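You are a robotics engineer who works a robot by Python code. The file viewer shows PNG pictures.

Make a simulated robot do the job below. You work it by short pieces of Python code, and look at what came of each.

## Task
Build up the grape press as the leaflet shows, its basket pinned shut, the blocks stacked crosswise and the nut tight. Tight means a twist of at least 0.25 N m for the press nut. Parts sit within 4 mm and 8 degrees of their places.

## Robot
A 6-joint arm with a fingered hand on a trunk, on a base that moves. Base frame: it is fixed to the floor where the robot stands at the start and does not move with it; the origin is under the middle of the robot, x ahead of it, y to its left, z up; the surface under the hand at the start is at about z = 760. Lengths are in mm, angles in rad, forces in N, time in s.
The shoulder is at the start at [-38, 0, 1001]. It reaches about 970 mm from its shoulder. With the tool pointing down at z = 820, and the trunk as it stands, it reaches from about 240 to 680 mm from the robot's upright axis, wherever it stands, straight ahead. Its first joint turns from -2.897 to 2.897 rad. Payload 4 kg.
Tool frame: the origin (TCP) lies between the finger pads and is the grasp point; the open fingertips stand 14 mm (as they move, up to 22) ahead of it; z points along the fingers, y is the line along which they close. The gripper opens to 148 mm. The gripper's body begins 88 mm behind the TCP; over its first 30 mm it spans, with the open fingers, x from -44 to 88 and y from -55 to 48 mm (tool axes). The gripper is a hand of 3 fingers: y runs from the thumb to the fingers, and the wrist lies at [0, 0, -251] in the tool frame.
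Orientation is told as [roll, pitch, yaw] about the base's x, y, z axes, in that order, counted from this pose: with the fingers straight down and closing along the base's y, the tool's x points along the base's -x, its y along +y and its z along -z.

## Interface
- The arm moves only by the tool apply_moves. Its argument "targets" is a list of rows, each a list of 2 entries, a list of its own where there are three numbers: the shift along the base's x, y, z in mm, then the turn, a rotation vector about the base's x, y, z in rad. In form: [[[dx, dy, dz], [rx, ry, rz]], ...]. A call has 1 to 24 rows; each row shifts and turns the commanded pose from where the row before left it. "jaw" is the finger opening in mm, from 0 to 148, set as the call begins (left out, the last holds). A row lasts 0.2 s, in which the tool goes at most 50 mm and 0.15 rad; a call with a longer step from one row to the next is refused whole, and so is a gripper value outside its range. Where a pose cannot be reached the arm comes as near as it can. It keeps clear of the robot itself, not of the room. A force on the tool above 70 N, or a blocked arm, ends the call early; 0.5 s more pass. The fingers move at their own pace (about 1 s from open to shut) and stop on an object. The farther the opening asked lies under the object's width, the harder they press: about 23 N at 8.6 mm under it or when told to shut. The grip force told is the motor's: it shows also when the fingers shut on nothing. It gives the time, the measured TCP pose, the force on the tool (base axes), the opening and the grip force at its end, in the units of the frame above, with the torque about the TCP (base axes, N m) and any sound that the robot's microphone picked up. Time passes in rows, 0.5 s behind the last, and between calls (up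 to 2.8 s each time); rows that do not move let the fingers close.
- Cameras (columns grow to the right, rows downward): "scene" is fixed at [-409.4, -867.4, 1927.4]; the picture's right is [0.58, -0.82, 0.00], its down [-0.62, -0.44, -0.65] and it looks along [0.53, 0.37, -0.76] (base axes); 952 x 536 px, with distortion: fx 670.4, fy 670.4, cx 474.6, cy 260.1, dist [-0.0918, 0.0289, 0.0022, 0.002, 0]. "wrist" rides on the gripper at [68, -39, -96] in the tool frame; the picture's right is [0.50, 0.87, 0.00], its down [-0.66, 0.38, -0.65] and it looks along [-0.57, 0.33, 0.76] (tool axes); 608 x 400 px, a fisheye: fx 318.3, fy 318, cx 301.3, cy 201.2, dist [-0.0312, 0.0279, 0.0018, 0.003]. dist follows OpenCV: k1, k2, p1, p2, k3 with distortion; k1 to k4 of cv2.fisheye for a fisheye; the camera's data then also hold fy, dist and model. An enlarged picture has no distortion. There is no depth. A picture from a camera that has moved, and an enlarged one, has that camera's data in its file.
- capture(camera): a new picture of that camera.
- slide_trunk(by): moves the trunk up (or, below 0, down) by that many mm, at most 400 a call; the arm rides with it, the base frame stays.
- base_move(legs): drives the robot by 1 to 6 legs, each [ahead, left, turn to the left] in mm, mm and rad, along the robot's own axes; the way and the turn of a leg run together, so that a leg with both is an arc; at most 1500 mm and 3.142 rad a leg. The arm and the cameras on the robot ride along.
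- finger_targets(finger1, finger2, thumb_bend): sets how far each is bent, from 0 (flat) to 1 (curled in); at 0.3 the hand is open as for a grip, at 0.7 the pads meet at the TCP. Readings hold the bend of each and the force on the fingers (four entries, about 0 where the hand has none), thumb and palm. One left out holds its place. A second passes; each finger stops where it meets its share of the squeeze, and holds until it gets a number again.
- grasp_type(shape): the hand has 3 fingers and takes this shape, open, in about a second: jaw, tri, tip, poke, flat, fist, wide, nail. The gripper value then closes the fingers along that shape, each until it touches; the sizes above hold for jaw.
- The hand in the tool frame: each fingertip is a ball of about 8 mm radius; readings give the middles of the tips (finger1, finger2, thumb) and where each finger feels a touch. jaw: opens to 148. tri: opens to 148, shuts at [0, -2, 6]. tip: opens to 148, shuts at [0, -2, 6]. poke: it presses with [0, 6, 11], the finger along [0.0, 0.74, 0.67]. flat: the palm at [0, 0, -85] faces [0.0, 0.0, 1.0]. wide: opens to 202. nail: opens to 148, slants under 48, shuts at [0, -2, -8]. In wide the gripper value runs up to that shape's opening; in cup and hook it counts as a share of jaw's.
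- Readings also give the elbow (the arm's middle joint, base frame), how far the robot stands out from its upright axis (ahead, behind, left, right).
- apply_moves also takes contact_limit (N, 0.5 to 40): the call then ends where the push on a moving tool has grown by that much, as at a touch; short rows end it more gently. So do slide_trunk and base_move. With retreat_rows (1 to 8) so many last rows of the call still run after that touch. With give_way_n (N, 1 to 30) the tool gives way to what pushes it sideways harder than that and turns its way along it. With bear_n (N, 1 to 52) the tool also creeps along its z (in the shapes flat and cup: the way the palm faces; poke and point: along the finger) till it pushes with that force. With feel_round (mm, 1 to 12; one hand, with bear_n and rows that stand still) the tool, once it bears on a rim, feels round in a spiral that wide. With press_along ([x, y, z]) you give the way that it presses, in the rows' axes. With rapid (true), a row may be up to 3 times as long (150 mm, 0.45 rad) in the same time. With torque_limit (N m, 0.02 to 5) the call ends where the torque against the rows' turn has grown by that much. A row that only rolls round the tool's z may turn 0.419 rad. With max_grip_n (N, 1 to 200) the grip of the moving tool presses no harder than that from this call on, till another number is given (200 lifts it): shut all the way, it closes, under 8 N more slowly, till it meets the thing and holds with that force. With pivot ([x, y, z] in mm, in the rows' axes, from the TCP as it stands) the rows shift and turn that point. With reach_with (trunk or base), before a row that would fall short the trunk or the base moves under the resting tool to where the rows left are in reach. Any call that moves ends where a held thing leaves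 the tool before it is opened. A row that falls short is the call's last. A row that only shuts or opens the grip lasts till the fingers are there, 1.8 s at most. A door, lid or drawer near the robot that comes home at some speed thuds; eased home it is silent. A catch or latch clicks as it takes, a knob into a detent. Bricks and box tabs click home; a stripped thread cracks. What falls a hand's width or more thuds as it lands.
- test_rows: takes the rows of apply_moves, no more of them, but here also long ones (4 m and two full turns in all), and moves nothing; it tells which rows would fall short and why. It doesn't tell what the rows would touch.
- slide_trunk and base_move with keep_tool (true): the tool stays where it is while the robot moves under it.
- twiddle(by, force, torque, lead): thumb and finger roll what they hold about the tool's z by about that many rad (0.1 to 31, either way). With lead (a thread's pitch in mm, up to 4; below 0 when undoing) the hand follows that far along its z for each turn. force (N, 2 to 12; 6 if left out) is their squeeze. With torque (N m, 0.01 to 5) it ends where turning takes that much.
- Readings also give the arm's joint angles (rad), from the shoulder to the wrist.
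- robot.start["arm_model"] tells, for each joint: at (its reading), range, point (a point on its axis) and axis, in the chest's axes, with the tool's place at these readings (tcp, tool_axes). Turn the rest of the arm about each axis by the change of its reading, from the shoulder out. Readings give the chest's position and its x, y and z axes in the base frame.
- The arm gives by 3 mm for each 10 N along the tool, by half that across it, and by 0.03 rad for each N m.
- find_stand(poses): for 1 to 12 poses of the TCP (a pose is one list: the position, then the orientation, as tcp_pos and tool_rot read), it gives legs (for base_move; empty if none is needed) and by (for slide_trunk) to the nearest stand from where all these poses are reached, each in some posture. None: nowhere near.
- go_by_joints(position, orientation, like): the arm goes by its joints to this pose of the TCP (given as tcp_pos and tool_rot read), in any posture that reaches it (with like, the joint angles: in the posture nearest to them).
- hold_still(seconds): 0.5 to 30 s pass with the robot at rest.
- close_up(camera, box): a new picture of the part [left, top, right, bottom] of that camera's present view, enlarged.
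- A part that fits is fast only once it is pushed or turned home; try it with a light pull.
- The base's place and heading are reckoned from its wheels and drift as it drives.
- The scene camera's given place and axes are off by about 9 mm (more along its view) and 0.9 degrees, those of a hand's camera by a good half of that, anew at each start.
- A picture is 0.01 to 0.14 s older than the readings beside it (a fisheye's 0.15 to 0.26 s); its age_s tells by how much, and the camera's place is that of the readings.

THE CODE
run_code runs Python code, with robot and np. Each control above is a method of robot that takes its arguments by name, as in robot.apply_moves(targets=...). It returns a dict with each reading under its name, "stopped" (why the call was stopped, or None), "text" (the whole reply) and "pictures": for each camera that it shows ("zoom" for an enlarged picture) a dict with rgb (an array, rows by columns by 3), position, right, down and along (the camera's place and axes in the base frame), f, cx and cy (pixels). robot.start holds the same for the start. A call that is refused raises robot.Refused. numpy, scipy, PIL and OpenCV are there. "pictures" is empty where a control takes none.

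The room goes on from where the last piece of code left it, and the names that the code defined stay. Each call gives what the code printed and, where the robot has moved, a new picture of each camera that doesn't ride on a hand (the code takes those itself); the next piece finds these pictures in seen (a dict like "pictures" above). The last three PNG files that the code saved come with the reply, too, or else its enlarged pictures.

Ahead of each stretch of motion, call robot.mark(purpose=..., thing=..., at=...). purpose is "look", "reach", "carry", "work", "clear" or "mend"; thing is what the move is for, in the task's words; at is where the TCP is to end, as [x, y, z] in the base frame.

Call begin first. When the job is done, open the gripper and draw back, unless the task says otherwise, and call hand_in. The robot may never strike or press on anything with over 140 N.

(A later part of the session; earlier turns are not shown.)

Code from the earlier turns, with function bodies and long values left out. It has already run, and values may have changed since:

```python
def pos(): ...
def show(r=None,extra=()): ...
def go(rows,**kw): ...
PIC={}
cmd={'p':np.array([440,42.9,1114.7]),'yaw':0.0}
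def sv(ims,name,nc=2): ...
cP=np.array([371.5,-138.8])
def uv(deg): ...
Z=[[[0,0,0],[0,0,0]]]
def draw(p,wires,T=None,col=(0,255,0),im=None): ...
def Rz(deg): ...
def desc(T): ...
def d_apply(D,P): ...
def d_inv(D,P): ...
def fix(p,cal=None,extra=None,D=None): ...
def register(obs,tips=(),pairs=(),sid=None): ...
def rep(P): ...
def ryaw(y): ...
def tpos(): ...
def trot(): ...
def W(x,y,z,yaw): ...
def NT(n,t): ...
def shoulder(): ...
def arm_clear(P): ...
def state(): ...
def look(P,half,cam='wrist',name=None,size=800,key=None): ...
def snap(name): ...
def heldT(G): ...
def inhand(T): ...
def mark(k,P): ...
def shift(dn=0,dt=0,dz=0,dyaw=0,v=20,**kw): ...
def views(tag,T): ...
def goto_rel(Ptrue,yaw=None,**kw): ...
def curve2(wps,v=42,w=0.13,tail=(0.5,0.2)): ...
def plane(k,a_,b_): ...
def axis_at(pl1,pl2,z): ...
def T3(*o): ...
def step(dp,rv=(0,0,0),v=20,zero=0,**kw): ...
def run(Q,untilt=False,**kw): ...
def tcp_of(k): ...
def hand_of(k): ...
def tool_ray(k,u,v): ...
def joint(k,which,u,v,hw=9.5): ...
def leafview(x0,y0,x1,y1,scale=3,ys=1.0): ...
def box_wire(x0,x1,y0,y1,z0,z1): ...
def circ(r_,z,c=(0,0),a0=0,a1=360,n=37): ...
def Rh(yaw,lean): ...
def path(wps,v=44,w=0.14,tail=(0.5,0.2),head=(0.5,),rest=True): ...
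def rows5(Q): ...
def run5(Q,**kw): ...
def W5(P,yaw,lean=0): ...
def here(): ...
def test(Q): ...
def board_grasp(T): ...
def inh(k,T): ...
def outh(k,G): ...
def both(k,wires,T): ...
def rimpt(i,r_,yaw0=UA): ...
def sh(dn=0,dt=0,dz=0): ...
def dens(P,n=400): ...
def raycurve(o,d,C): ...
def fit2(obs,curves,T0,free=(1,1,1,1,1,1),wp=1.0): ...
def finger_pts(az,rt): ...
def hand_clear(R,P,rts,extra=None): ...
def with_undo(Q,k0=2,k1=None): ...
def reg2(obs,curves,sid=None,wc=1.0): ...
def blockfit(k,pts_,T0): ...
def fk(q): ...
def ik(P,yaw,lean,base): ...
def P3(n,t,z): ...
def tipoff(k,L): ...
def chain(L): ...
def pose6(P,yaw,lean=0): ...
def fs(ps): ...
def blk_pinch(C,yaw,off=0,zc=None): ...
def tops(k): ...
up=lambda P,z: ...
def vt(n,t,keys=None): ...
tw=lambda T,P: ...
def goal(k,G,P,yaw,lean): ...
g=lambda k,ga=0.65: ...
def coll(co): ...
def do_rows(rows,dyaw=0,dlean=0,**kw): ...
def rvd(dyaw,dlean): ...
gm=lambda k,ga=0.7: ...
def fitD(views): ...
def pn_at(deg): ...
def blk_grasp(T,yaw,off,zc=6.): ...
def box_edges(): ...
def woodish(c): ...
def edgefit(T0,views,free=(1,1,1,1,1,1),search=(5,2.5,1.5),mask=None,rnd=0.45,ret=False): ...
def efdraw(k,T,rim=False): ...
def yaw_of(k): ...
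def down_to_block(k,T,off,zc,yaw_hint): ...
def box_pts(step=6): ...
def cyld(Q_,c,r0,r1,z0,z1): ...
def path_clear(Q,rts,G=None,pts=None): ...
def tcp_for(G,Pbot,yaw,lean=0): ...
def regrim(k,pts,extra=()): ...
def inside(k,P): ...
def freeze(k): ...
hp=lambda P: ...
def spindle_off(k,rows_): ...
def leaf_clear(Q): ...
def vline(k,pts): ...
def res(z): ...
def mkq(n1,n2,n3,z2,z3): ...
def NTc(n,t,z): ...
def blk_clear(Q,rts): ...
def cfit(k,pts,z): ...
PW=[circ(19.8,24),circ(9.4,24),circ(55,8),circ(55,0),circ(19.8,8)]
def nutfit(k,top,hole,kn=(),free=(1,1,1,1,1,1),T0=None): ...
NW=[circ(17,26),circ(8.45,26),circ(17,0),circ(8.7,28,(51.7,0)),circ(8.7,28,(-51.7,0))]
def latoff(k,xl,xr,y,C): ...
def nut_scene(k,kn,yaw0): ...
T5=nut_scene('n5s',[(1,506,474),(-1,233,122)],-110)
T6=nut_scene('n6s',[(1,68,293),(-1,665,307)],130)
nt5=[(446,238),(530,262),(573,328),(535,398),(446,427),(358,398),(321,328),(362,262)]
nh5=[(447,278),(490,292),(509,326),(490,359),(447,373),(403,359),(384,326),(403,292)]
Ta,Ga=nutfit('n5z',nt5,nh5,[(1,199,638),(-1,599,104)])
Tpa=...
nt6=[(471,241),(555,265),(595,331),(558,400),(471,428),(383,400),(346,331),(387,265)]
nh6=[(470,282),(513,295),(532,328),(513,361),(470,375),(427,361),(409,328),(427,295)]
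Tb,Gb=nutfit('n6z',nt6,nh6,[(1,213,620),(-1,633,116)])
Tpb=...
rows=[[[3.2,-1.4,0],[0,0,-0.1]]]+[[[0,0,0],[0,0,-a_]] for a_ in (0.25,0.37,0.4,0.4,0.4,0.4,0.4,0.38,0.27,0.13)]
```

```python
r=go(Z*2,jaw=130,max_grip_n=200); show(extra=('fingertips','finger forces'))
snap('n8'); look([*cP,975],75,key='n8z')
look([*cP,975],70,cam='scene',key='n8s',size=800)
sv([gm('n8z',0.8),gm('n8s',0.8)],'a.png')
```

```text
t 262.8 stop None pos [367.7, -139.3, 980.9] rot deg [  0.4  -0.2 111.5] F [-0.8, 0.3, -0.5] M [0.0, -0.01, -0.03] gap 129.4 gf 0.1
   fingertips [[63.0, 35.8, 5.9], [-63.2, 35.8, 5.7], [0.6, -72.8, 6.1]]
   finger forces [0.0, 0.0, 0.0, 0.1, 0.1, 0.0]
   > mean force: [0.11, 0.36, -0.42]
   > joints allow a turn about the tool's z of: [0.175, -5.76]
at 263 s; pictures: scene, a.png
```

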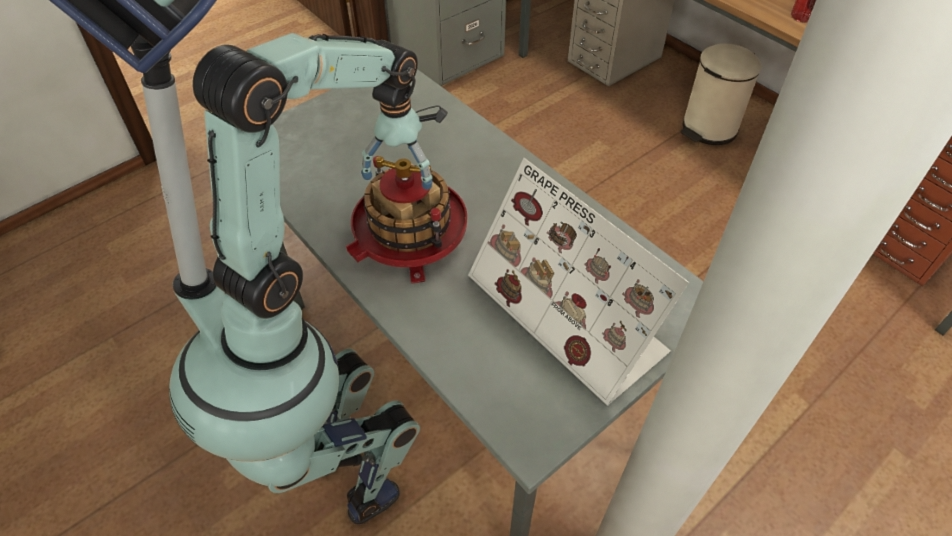

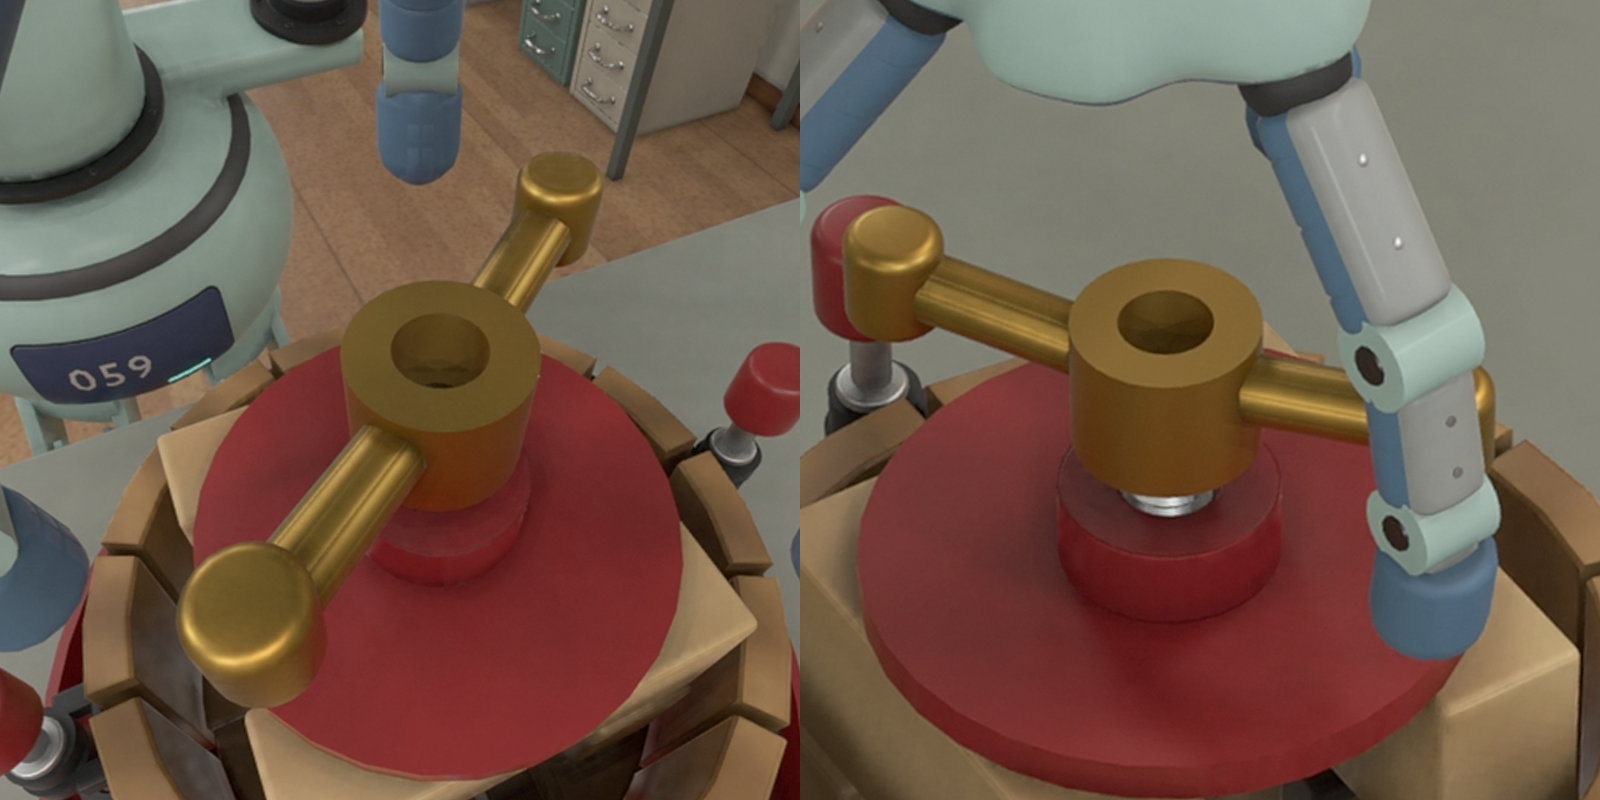

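```python
nt8=[(440,280),(510,300),(541,354),(510,411),(440,433),(370,411),(340,354),(370,300)]
nh8=[(440,313),(475,324),(490,351),(475,378),(440,388),(405,378),(390,351),(405,324)]
T8,G8=nutfit('n8z',nt8,nh8,[(1,246,598),(-1,560,173)]); desc(T8)
T8s=fit2([([51.7,0,29.3],'n8s',645,381),([-51.7,0,29.3],'n8s',94,234)],[(circ(17,26),'n8s',[(366,258),(463,323),(366,388),(268,323)]),(circ(17,0),'n8s',[(366,497),(310,486),(425,485)])],(Rz(-70),np.array([*cP,958.])),free=(0,0,1,0,0,1)); desc(T8s)
Tps=fit2([],[(circ(19.8,24),'n8s',[(369,556),(300,540),(440,539),(257,486),(481,486)])],(np.eye(3),np.array([*cP,923.5])),free=(0,0,0,0,0,1)); desc(Tps)
print('gap',T8s[1][2]-Tps[1][2]-24)
yaw=111.6; Rr=Rh(yaw,0); f2t=np.array([-63.2,36,5.8])
print('nut axis from hand',(Rr@(G8[1]+G8[0]@[0,0,18])).round(1),'f2',(Rr@f2t).round(1),'wing az',np.degrees(np.arctan2(*(Rr@G8[0][:,0])[1::-1])))
sv([draw(PIC['n8z'],NW,T8),draw(PIC['n8s'],PW,Tps,(255,255,0),im=draw(PIC['n8s'],NW,T8s))],'a.png')
```

```text
pts [0.2 0.1] curves [ 0.  -0.3 -0.   0.  -0.2 -0.2  0.  -0.1 -0.  -0.1 -0.1 -0.1  0.  -0.1 -0.   0.1]
bottom in hand [ 2.  -2.2 21.8] top in hand [ 2.  -1.6 -4.2] axis [ 0.001  0.023 -1.   ] wing [1.    0.019 0.002]
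  at [ 371.2 -139.8  958.8] ZYX deg [-70.3    0.32   0.88]
pts [0.2 0.2] curves [ 0.1  0.3 -0.2 -0.1  0.2 -0.1  0. ]
  at [ 371.5 -138.8  959.5] ZYX deg [-69.93   0.     0.  ]
pts [] curves [ 0.   0.1 -0.1  0.1 -0.2]
  at [ 371.5 -138.8  924.3] ZYX deg [0. 0. 0.]
gap 11.224871276398176
nut axis from hand [ 2.4 -1.2 -3.8] f2 [-56.7  45.5  -5.8] wing az -69.49149547076684
at 263 s; pictures: a.png
```

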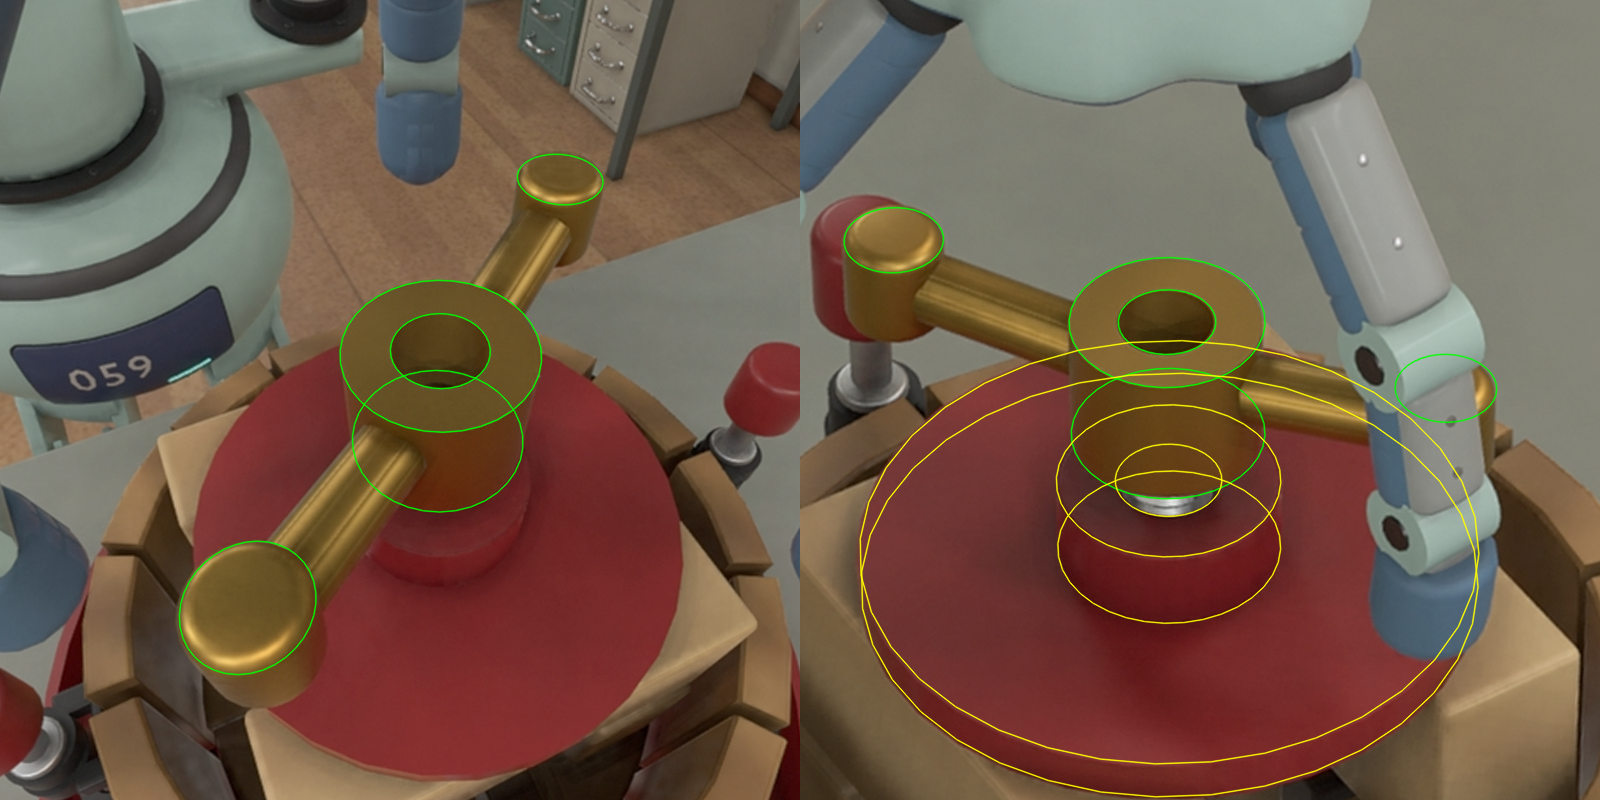

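```python
P0=pos().copy(); A0=P0[:2]+[2.3,-1.1]; Fo=np.array([-56.7,45.5]); az0=134.8
def crank(pts):
    """(r,az) of the fingertip -> TCP positions"""
    return np.array([[*(A0+r_*uv(a_)-Fo),P0[2]-max(0,az0-a_)/360*3.9] for r_,a_ in pts])
pts=[(62,144),(44,146),(36,139),(35,123)]
a_=123
for s_ in [22]+[24]*17+[17,8]:
    a_-=s_; pts.append((35.3 if s_>20 else 34.3,a_))
C=np.vstack([P0,crank(pts)]); rows=[[d.tolist(),[0,0,0]] for d in np.diff(C,axis=0)]
print(len(rows),a_,(az0-a_)/360,np.linalg.norm(np.diff(C,axis=0),axis=1).round(0),C[-1])
print(robot.test_rows(targets=rows)['text'].split('\nfingertips')[0])
Qc=np.c_[C,np.full(len(C),111.6),np.zeros(len(C))]; leaf_clear(Qc); path_clear(Qc[4:],(73,73,73))
# other fingers against the wings' sweep
for nm,az in (('thumb',21.6),('f1',261.6)): print(nm,np.hypot(*(C[:,:2]+73*uv(az)-A0).T).round(0)[:8],np.hypot(*(C[4:,:2]+73*uv(az)-A0).T).min().round(0))
```

```text
24 -332 1.2966666666666666 [13. 18.  9. 10. 13. 15. 15. 15. 15. 15. 15. 15. 15. 15. 15. 15. 15. 15. 15. 15. 15. 15. 10.  5.] [ 456.98510244 -169.7971254   975.843     ]
every row is in reach
leaflet 50
{'f2-sp': 14}
thumb [ 71.  77.  88.  98. 106. 119. 133. 146.] 91.0
f1 [ 72.  81.  94.  96.  92.  92.  99. 112.] 92.0
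at 263 s; pictures: scene
```

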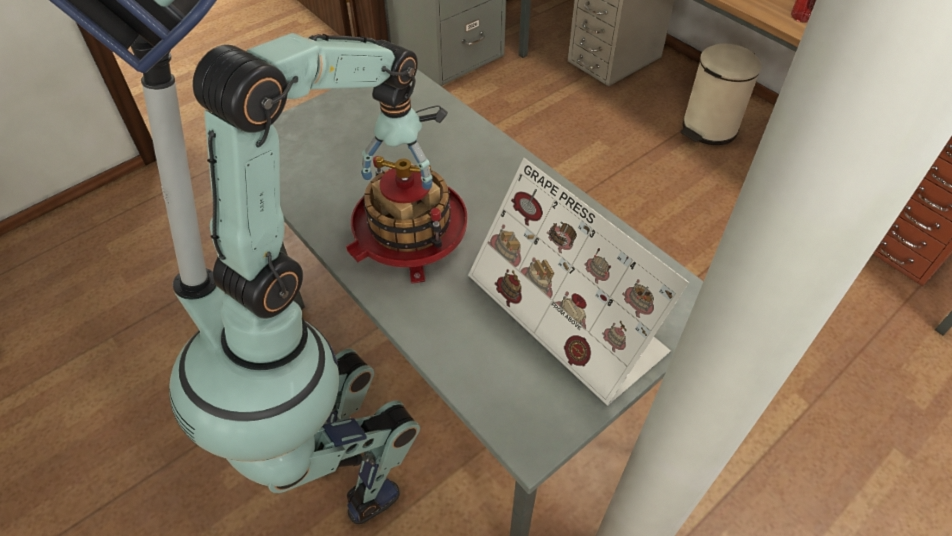

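```python
robot.mark(purpose='work',thing='press nut',at=[457,-170,976])
r=go(rows); show(extra=('fingertips','finger forces'))
snap('n9'); look([*cP,970],75,key='n9z')
look([*cP,975],70,cam='scene',key='n9s',size=800)
sv([gm('n9z',0.8),gm('n9s',0.8)],'a.png')
```

```text
t 268.1 stop None pos [457.8, -169.1, 974.4] rot deg [  0.4  -0.2 111.5] F [0.6, 0.9, 0.6] M [0.02, 0.0, -0.05] gap 130.4 gf 0.0
   fingertips [[63.0, 35.8, 5.9], [-63.0, 34.4, 6.2], [0.6, -72.8, 6.1]]
   finger forces [0.0, 1.2, 0.0, 0.0, 0.1, 0.0]
   > touch: [-, [-56.5, 36.8, 1.1], -]
   > joints allow a turn about the tool's z of: [0.175, -5.585]
at 268 s; pictures: scene, a.png
```

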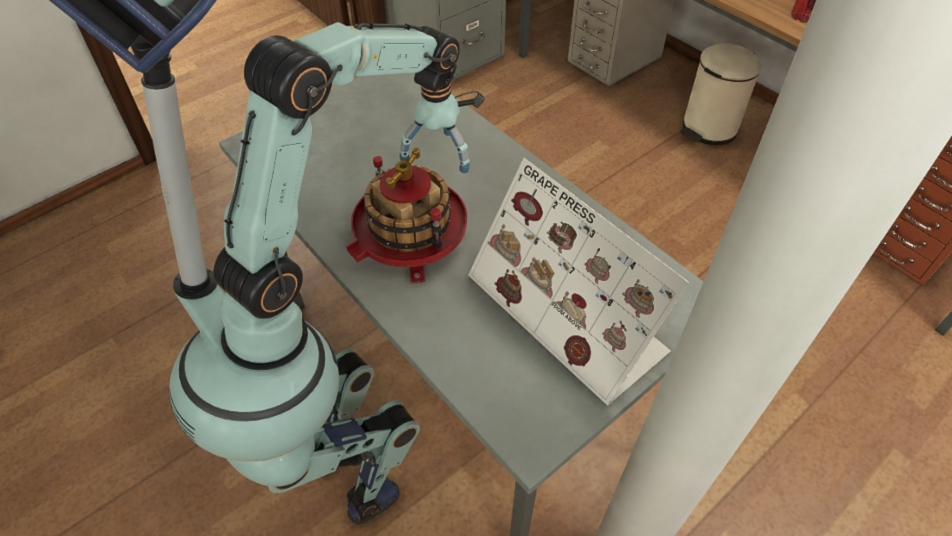

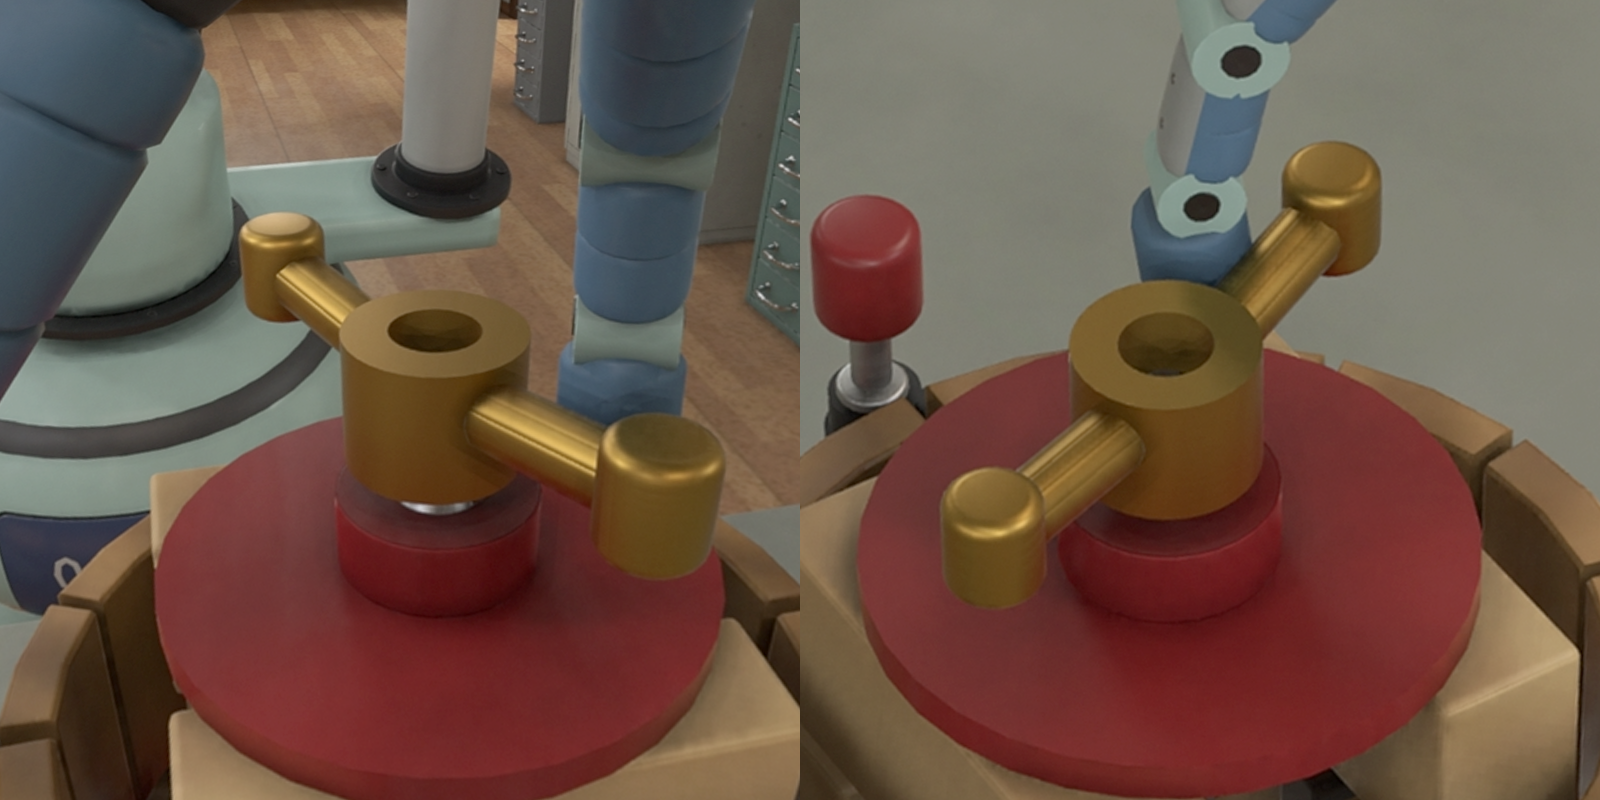

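```python
T9s=fit2([([51.7,0,29.3],'n9s',532,166),([-51.7,0,29.3],'n9s',192,495)],[(circ(17,26),'n9s',[(366,280),(463,345),(366,410),(269,345)]),(circ(17,0),'n9s',[(366,520),(310,508),(425,507)])],(Rz(5),np.array([*cP,954.])),free=(0,0,1,0,0,1)); desc(T9s)
print('gap',T9s[1][2]-Tps[1][2]-24,'sank',T8s[1][2]-T9s[1][2],'turned',110.07+360-np.degrees(np.arctan2(T9s[0][1,0],T9s[0][0,0])))
nt9=[(436,290),(505,302),(531,333),(505,365),(436,378),(367,365),(340,333),(367,302)]
nh9=[(435,309),(469,315),(483,330),(469,345),(435,352),(401,345),(387,330),(401,315)]
Rt,Pt=hand_of('n9z')
T9=fit2([([51.7,0,29.3],'n9z',662,438),([-51.7,0,29.3],'n9z',282,224)],[(circ(17,26),'n9z',nt9),(circ(8.45,26),'n9z',nh9),(circ(17,0),'n9z',[(436,504),(380,496)])],(Rz(5),np.array([*cP,954.])),free=(0,0,1,1,1,1)); desc(T9)
Tp9=fit2([],[(circ(19.8,24),'n9z',[(438,549),(380,541),(500,539),(334,503),(543,502)]),(circ(55,8),'n9z',[(440,775),(155,590),(723,590),(280,740),(620,735),(250,455),(340,415)]),(circ(19.8,8),'n9z',[(438,615)])],(np.eye(3),np.array([*cP,923.5])),free=(0,0,0,1,1,1)); print((T9[1]-Tp9[1]).round(1))
G9=inh('n9z',T9); Rr=Rh(111.6,0)
ax=Rr@(G9[1]+G9[0]@[0,0,18]); ft=Rr@np.array([-63.1,35.3,6]); d=ft-ax; print('axis from hand',ax.round(1),'finger from axis',d.round(1),'r',np.hypot(*d[:2]).round(1),'az',np.degrees(np.arctan2(d[1],d[0])).round(1))
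sv([draw(PIC['n9z'],PW,Tp9,(255,255,0),im=draw(PIC['n9z'],NW,T9)),draw(PIC['n9s'],PW,Tps,(255,255,0),im=draw(PIC['n9s'],NW,T9s))],'a.png')
```

```text
pts [0.5 0.3] curves [ 0.2  0.2 -0.2 -0.  -0.1 -0.2 -0.1]
  at [ 371.5 -138.8  954.5] ZYX deg [7.85 0.   0.  ]
gap 6.188534994508018 sank 5.036336281890158 turned 462.223078311749
pts [0.4 0.4] curves [ 0.2 -0.1  0.1 -0.2 -0.2 -0.2  0.1  0.1  0.1 -0.  -0.   0.1  0.   0.  -0.1  0.   0.2 -0.2]
  at [ 371.4 -141.6  955.1] ZYX deg [8.29 0.   0.  ]
pts [] curves [ 0.1 -0.4 -0.1 -0.6 -0.6  0.2 -0.3 -0.1  0.2  0.1  0.8 -0.4  0.6]
[-2.   0.3 30.1]
axis from hand [-86.7  27.7  -3.1] finger from axis [30.7 18.  -2.9] r 35.6 az 30.4
at 268 s; pictures: a.png
```

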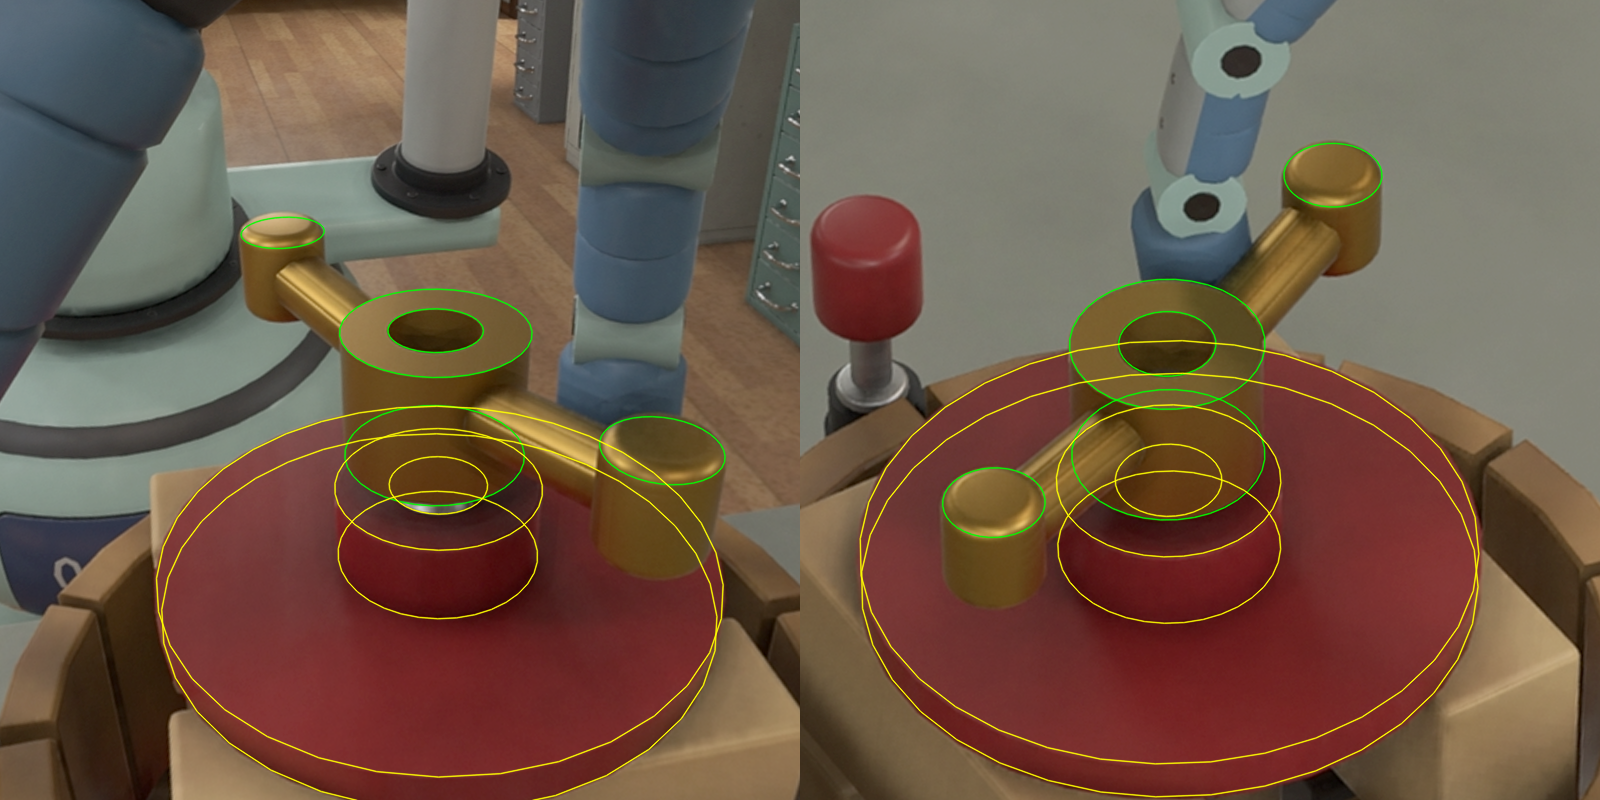

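```python
Cl=C[-1].copy(); pts=[]
for s_ in [10,20]+[24]*16+[20,11,5]:
    a_-=s_; pts.append((35.0 if s_>20 else 34.2,a_))
C=np.vstack([Cl,crank(pts)]); C[1:,2]+=np.linspace(0.1,0.8,len(C)-1); rows=[[d.tolist(),[0,0,0]] for d in np.diff(C,axis=0)]
print(len(rows),a_,C[-1])
robot.mark(purpose='work',thing='press nut',at=[float(x) for x in C[-1].round()])
r=go(rows); show(extra=('fingertips','finger forces'))
snap('n10'); look([*cP,965],75,key='n10z')
look([*cP,975],70,cam='scene',key='n10s',size=800)
sv([gm('n10z',0.8),gm('n10s',0.8)],'a.png')
```

```text
21 -782 [ 442.75592745 -216.09680768  971.768     ]
t 273.5 stop None pos [442.5, -214.4, 969.7] rot deg [  0.4  -0.1 111.5] F [1.9, 0.1, 0.1] M [-0.03, -0.05, -0.03] gap 129.6 gf 0.0
   fingertips [[63.0, 35.8, 5.9], [-61.8, 37.3, 6.4], [0.6, -72.8, 6.1]]
   finger forces [0.1, 1.7, 0.0, 0.0, 0.0, 0.1]
   > touch: [-, [-65.9, 44.3, 4.6], -]
   > joints allow a turn about the tool's z of: [0.349, -5.585]
at 274 s; pictures: scene, a.png
```

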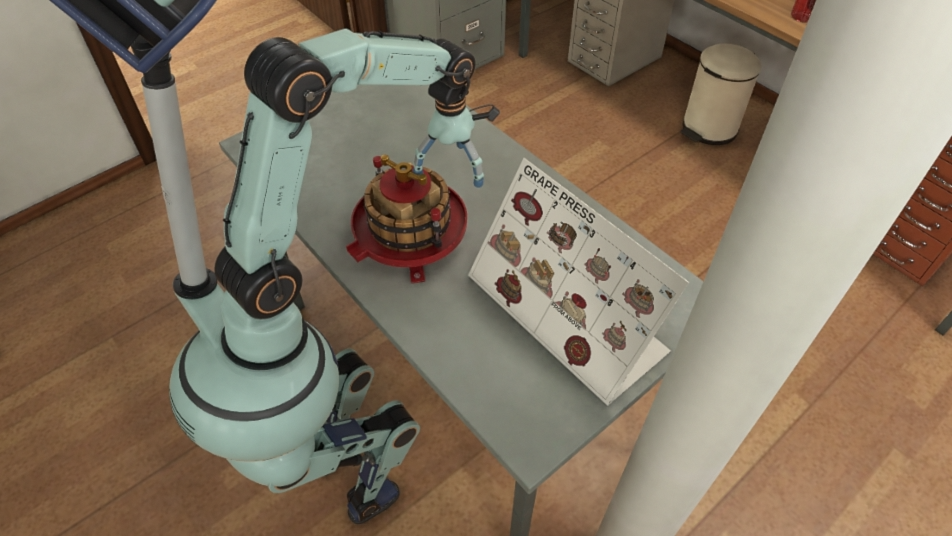

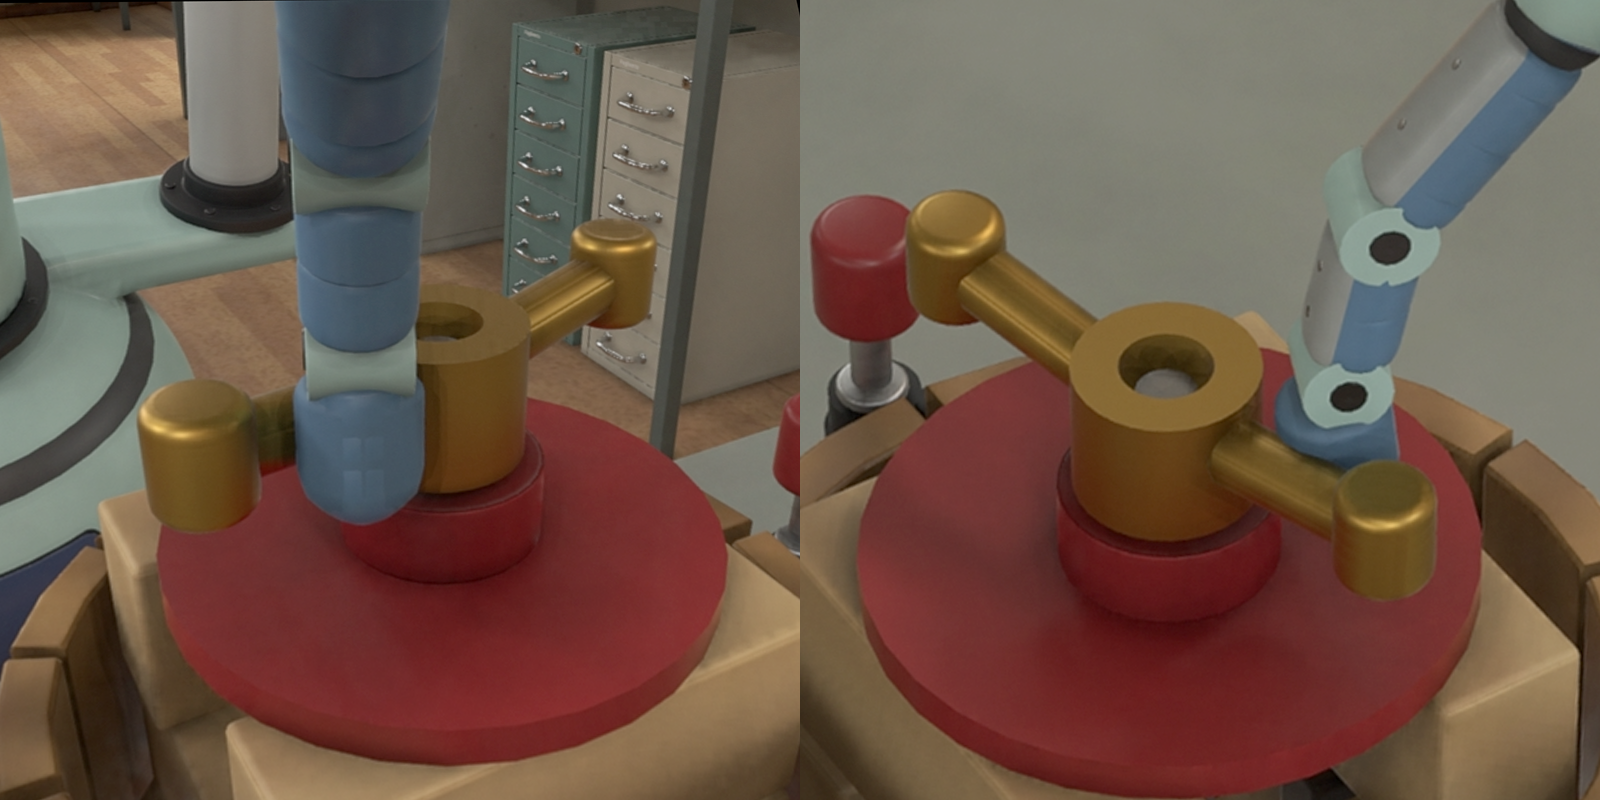

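```python
Cl=C[-1].copy(); pts=[]; a_start=a_
for s_ in [7]*24:
    a_-=s_; pts.append((34.2,a_))
C=np.vstack([Cl,crank(pts)]); C[1:,2]+=1.0; rows=[[d.tolist(),[0,0,0]] for d in np.diff(C,axis=0)]
r=go(rows,contact_limit=4); show(extra=('fingertips','finger forces'))
def twist(r,mean=False):
    P=np.array(r['tcp_pos']); Fv=np.array(r['mean force'] if mean and 'mean force' in r else r['contact_force']); d=(P[:2]-A0)/1000
    f=P[:2]+Fo-A0; t_=np.array([-f[1],f[0]])/np.linalg.norm(f)
    print('finger r %.1f az %.1f'%(np.linalg.norm(f),np.degrees(np.arctan2(f[1],f[0]))),'Ft %.1f'%(Fv[:2]@t_),'twist by force %.3f'%((f[0]*Fv[1]-f[1]*Fv[0])/1000),'by wrench %.3f'%(r['moment'][2]+d[0]*r['contact_force'][1]-d[1]*r['contact_force'][0]))
twist(r)
snap('n11'); look([*cP,965],75,key='n11z')
look([*cP,975],70,cam='scene',key='n11s',size=800)
sv([gm('n11z',0.8),gm('n11s',0.8)],'a.png')
```

```text
t 278.9 stop None pos [404.3, -158.8, 967.9] rot deg [  0.5  -0.3 111.7] F [-1.3, -0.3, -0.5] M [-0.02, -0.03, 0.09] gap 130.8 gf 0.1
   fingertips [[63.0, 35.8, 5.9], [-64.9, 36.8, 5.7], [0.6, -72.8, 6.1]]
   finger forces [0.1, 1.1, 0.0, 0.0, 0.0, 0.0]
   > touch: [-, [-64.9, 30.1, 1.1], -]
   > joints allow a turn about the tool's z of: [0.175, -5.585]
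finger r 35.2 az 129.6 Ft 1.2 twist by force 0.042 by wrench 0.056
at 279 s; pictures: scene, a.png
```

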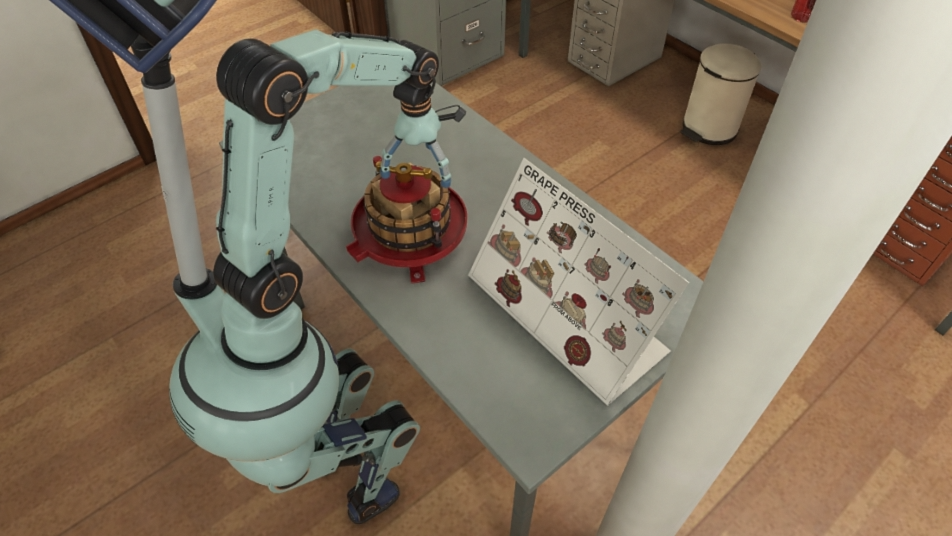

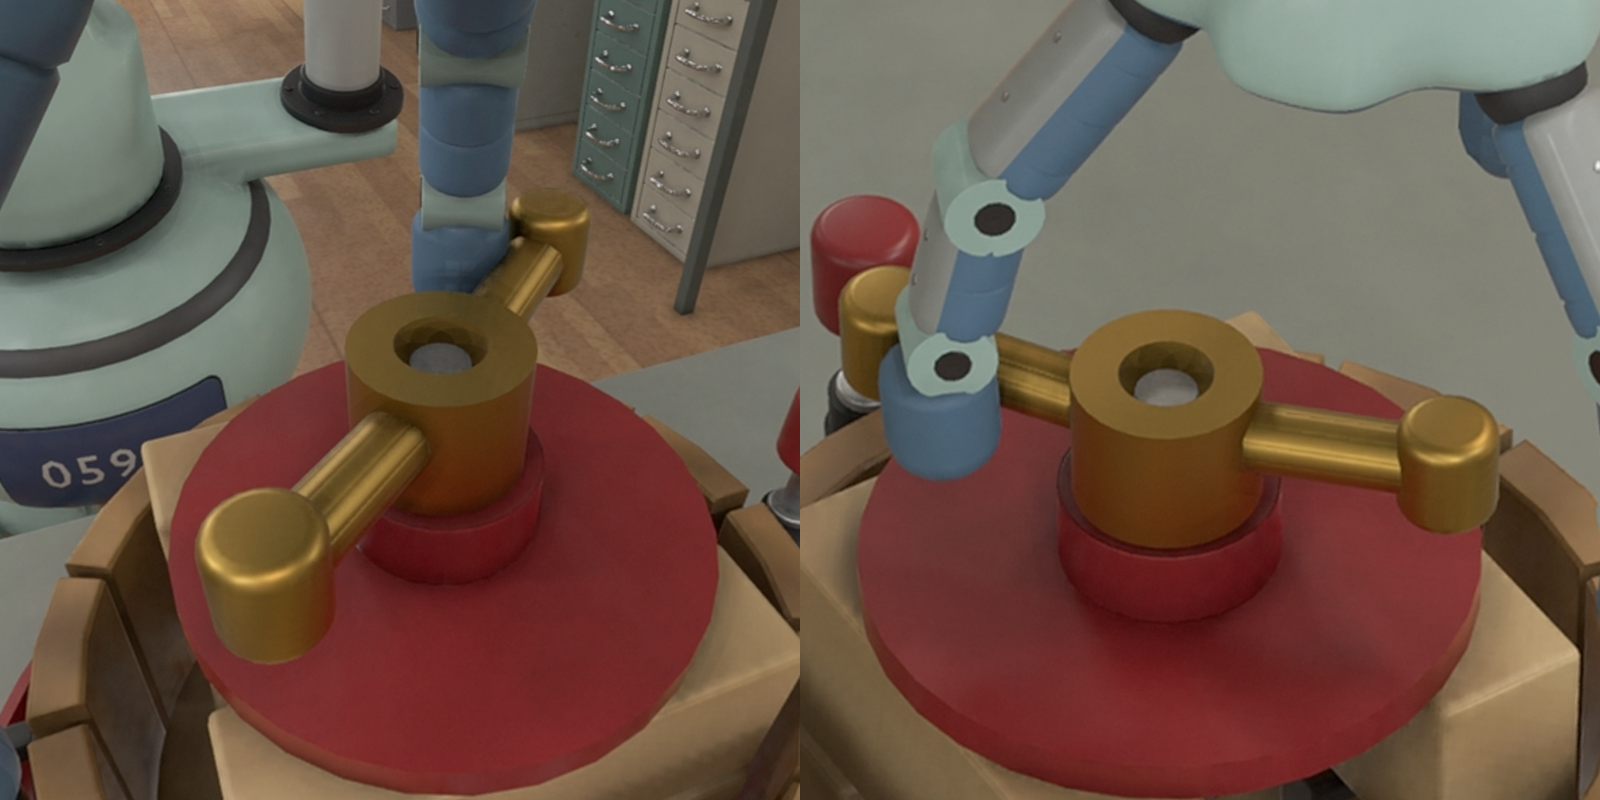

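```python
T11s=fit2([([51.7,0,29.3],'n11s',649,423)],[(circ(17,26),'n11s',[(366,310),(464,374),(366,440),(269,374)]),(circ(17,0),'n11s',[(367,549),(310,537),(425,536)])],(Rz(-65),np.array([*cP,948.])),free=(0,0,1,0,0,1)); desc(T11s)
print('gap',T11s[1][2]-Tps[1][2]-24)
T11=fit2([([51.7,0,29.3],'n11z',262,531),([-51.7,0,29.3],'n11z',549,206)],[(circ(17,26),'n11z',[(441,291),(510,307),(538,350),(510,394),(441,411),(372,394),(344,350),(372,307)]),(circ(17,0),'n11z',[(440,516)])],(Rz(-65),np.array([*cP,948.])),free=(0,0,1,1,1,1)); desc(T11)
G=inh('n11z',T11); ax=Rr@(G[1]+G[0]@[0,0,18]); ft=Rr@np.array([-63.8,36.3,6]); d=ft-ax; print('axis',(pos()+ax).round(1),A0,'finger from axis',d.round(1),'r',np.hypot(*d[:2]).round(1),'az',np.degrees(np.arctan2(d[1],d[0])).round(1))
Tp11=fit2([],[(circ(19.8,24),'n11z',[(446,529),(390,522),(505,516),(546,466)]),(circ(55,8),'n11z',[(445,773),(171,550),(719,560),(280,725),(620,725),(250,395),(630,405)]),(circ(19.8,8),'n11z',[(446,584)])],(np.eye(3),np.array([*cP,923.5])),free=(0,0,0,1,1,1)); print((T11[1]-Tp11[1]).round(1))
a=look([*cP,948],28,cam='scene',key='n11t',size=700); b=look([*cP,948],28,key='n11w',size=700)
sv([gm('n11t',0.6),gm('n11w',0.6)],'a.png')
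```

```text
pts [0.2] curves [ 0.1  0.1 -0.1 -0.1  0.1 -0.1  0.1]
  at [ 371.5 -138.8  947.3] ZYX deg [-66.55   0.     0.  ]
gap -0.9864604517327962
pts [0.3 0.2] curves [-0.1 -0.5  0.  -0.2 -0.4 -0.5  0.1 -0.1  0.3]
  at [ 371.5 -140.5  947.7] ZYX deg [-65.45   0.     0.  ]
axis [ 372.6 -140.   964.5] [ 370.  -140.4] finger from axis [-25.6  27.1  -2.6] r 37.3 az 133.3
pts [] curves [-0.2 -0.9 -0.3 -0.1 -0.2  0.8  0.2  0.2  0.2 -1.2 -0.1  0. ]
[-1.8  0.4 21.6]
at 279 s; pictures: a.png
```

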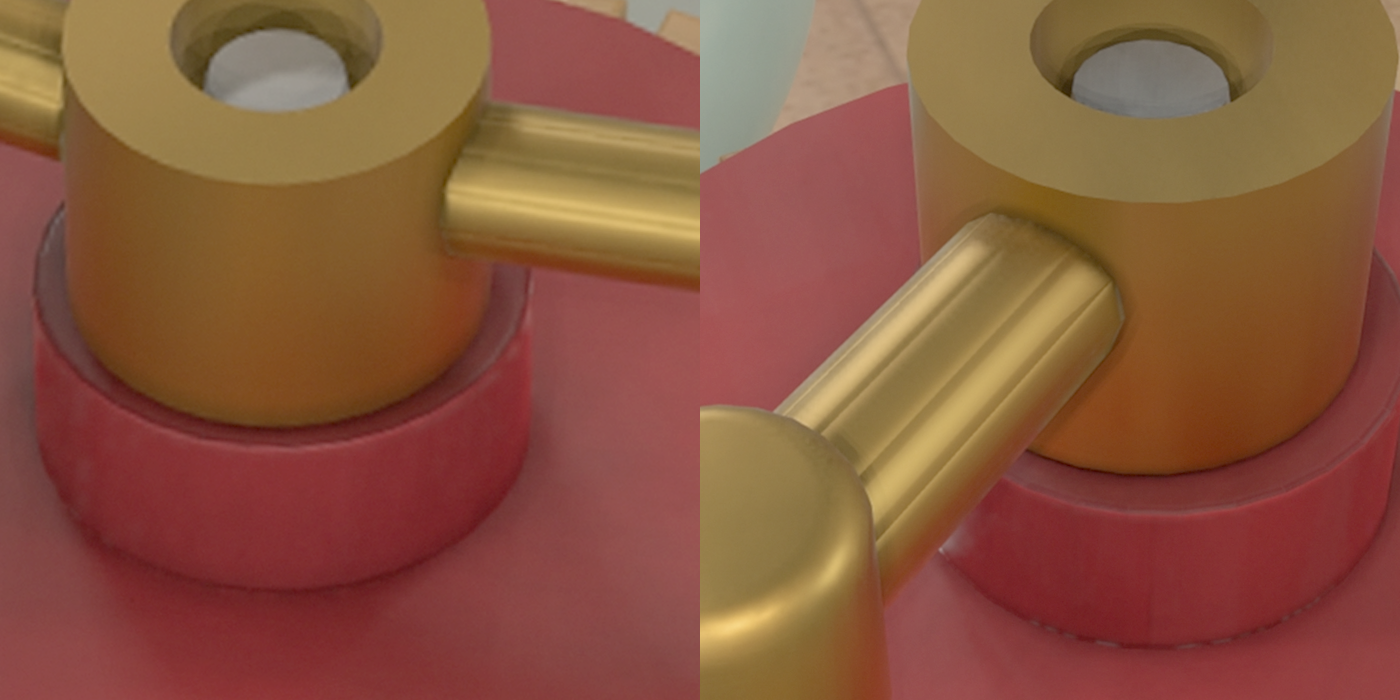

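```python
A0=np.array([371.0,-140.2])
Cl=C[-1].copy(); pts=[]; a_start=a_
for s_ in [4]*24:
    a_-=s_; pts.append((34.2,a_))
C=np.vstack([Cl,crank(pts)]); C[1:,2]+=1.2; rows=[[d.tolist(),[0,0,0]] for d in np.diff(C,axis=0)]
r=go(rows,contact_limit=5); show(extra=('fingertips','finger forces')); twist(r)
look([*cP,965],75,key='n12z')
look([*cP,975],70,cam='scene',key='n12s',size=800)
sv([gm('n12z',0.8),gm('n12s',0.8)],'a.png')
```

```text
t 283.4 stop stopped in row 20: the force on the tool changed by as much as was asked; the commanded pose now lies on the row's line, as far along as the tool got pos [441.1, -154.9, 967.7] rot deg [  0.5  -0.2 112. ] F [-6.2, 1.6, 0.3] M [-0.02, 0.05, 0.1] gap 130.6 gf 0.1
   fingertips [[63.0, 35.8, 5.9], [-64.0, 36.6, 5.1], [0.6, -72.8, 6.1]]
   finger forces [0.0, 5.9, 0.1, 0.0, 0.0, 0.1]
   > touch: [-, [-59.1, 35.7, 4.4], -]
   > joints allow a turn about the tool's z of: [0.175, -5.585]
   > stopped in row 20: the force on the tool changed by as much as was asked; the commanded pose now lies on the row's line, as far along as the tool got
finger r 33.6 az 66.5 Ft 6.3 twist by force 0.212 by wrench 0.121
at 283 s; pictures: scene, a.png
```

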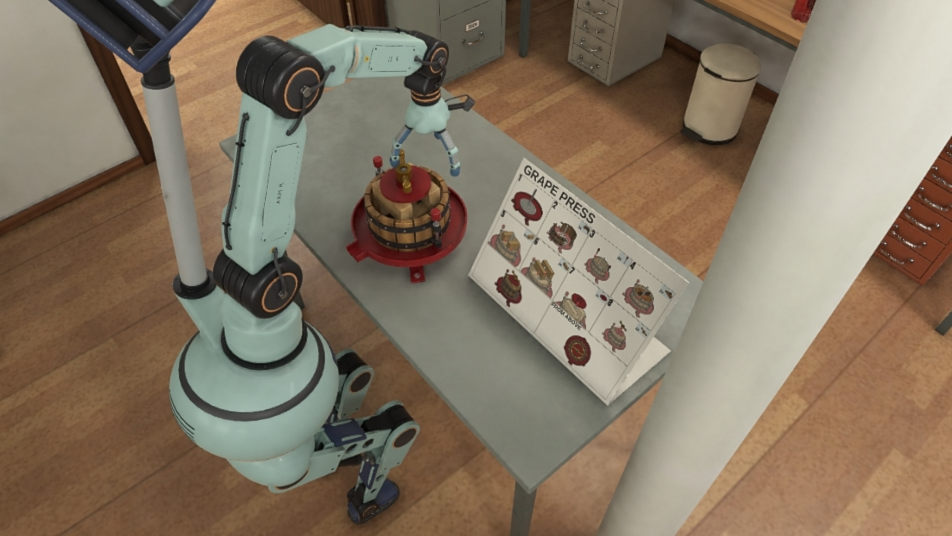

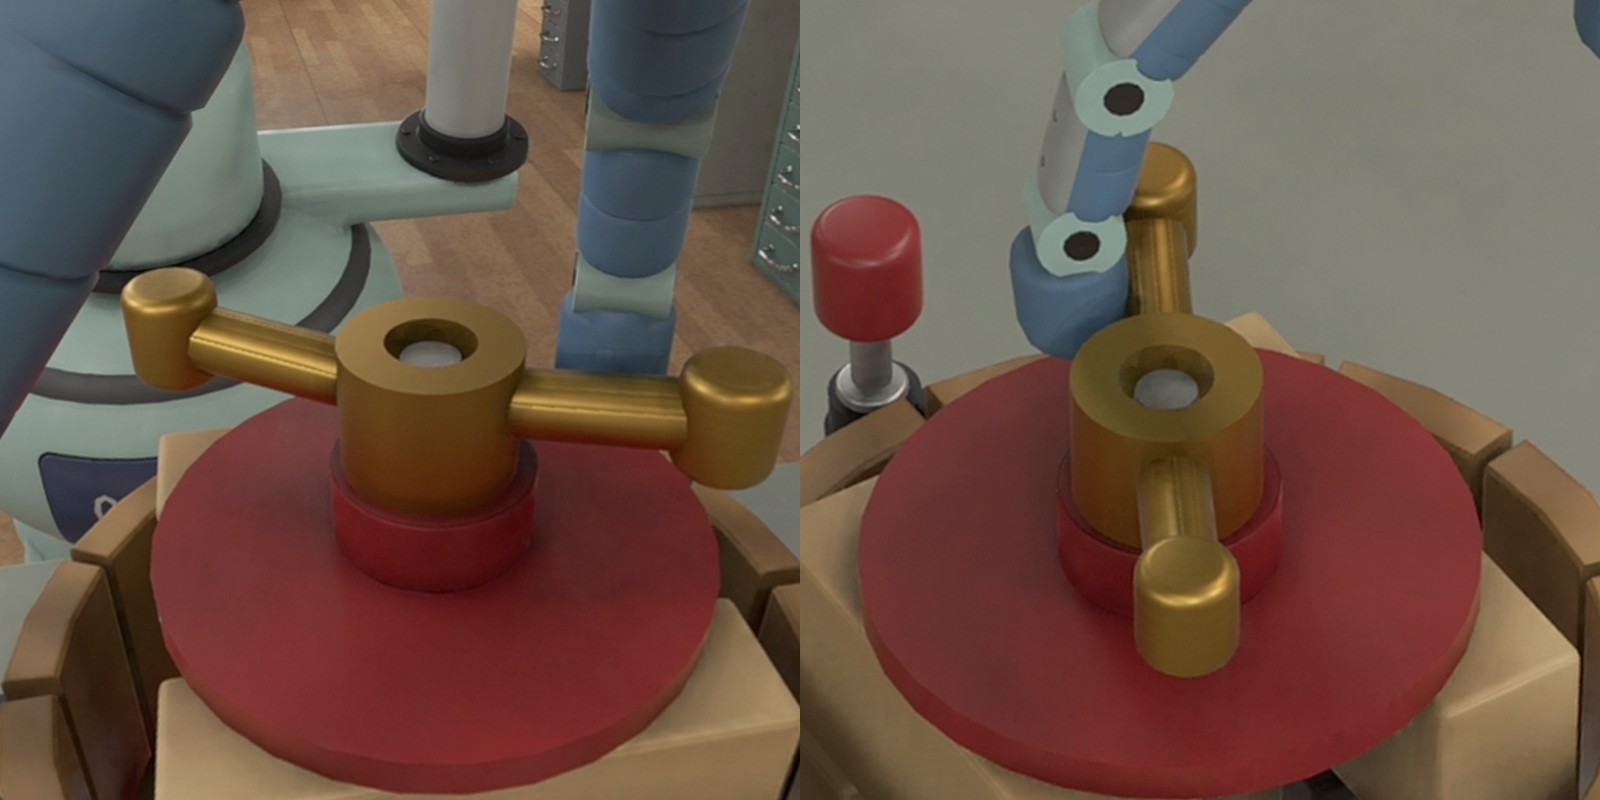

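```python
f=pos()[:2]+Fo-A0; a_=np.degrees(np.arctan2(f[1],f[0]))-1.5
C=np.array([[*(A0+34*uv(a_-3*i)-Fo),967.7-0.02*i] for i in range(25)]); rows=[[d.tolist(),[0,0,0]] for d in np.diff(C,axis=0)]
robot.mark(purpose='work',thing='press nut',at=[452,-163,967])
r=go(rows,contact_limit=6); show(extra=('fingertips','finger forces')); twist(r)
look([*cP,965],75,key='n13z')
look([*cP,975],70,cam='scene',key='n13s',size=800)
sv([gm('n13z',0.8),gm('n13s',0.8)],'a.png')
```

```text
t 285.7 stop stopped in row 9: the force on the tool changed by as much as was asked; the commanded pose now lies on the row's line, as far along as the tool got pos [450.2, -158.5, 967.7] rot deg [  0.5  -0.2 111.9] F [-7.7, 5.9, -0.3] M [0.02, 0.03, 0.02] gap 129.9 gf 0.1
   fingertips [[63.0, 35.8, 5.9], [-62.9, 35.3, 6.0], [0.6, -72.8, 6.1]]
   finger forces [0.0, 9.6, 0.0, 0.0, 0.0, 0.0]
   > touch: [-, [-57.8, 34.3, 3.9], -]
   > joints allow a turn about the tool's z of: [0.175, -5.585]
   > stopped in row 9: the force on the tool changed by as much as was asked; the commanded pose now lies on the row's line, as far along as the tool got
finger r 35.3 az 50.4 Ft 9.7 twist by force 0.342 by wrench 0.346
at 286 s; pictures: scene, a.png
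```

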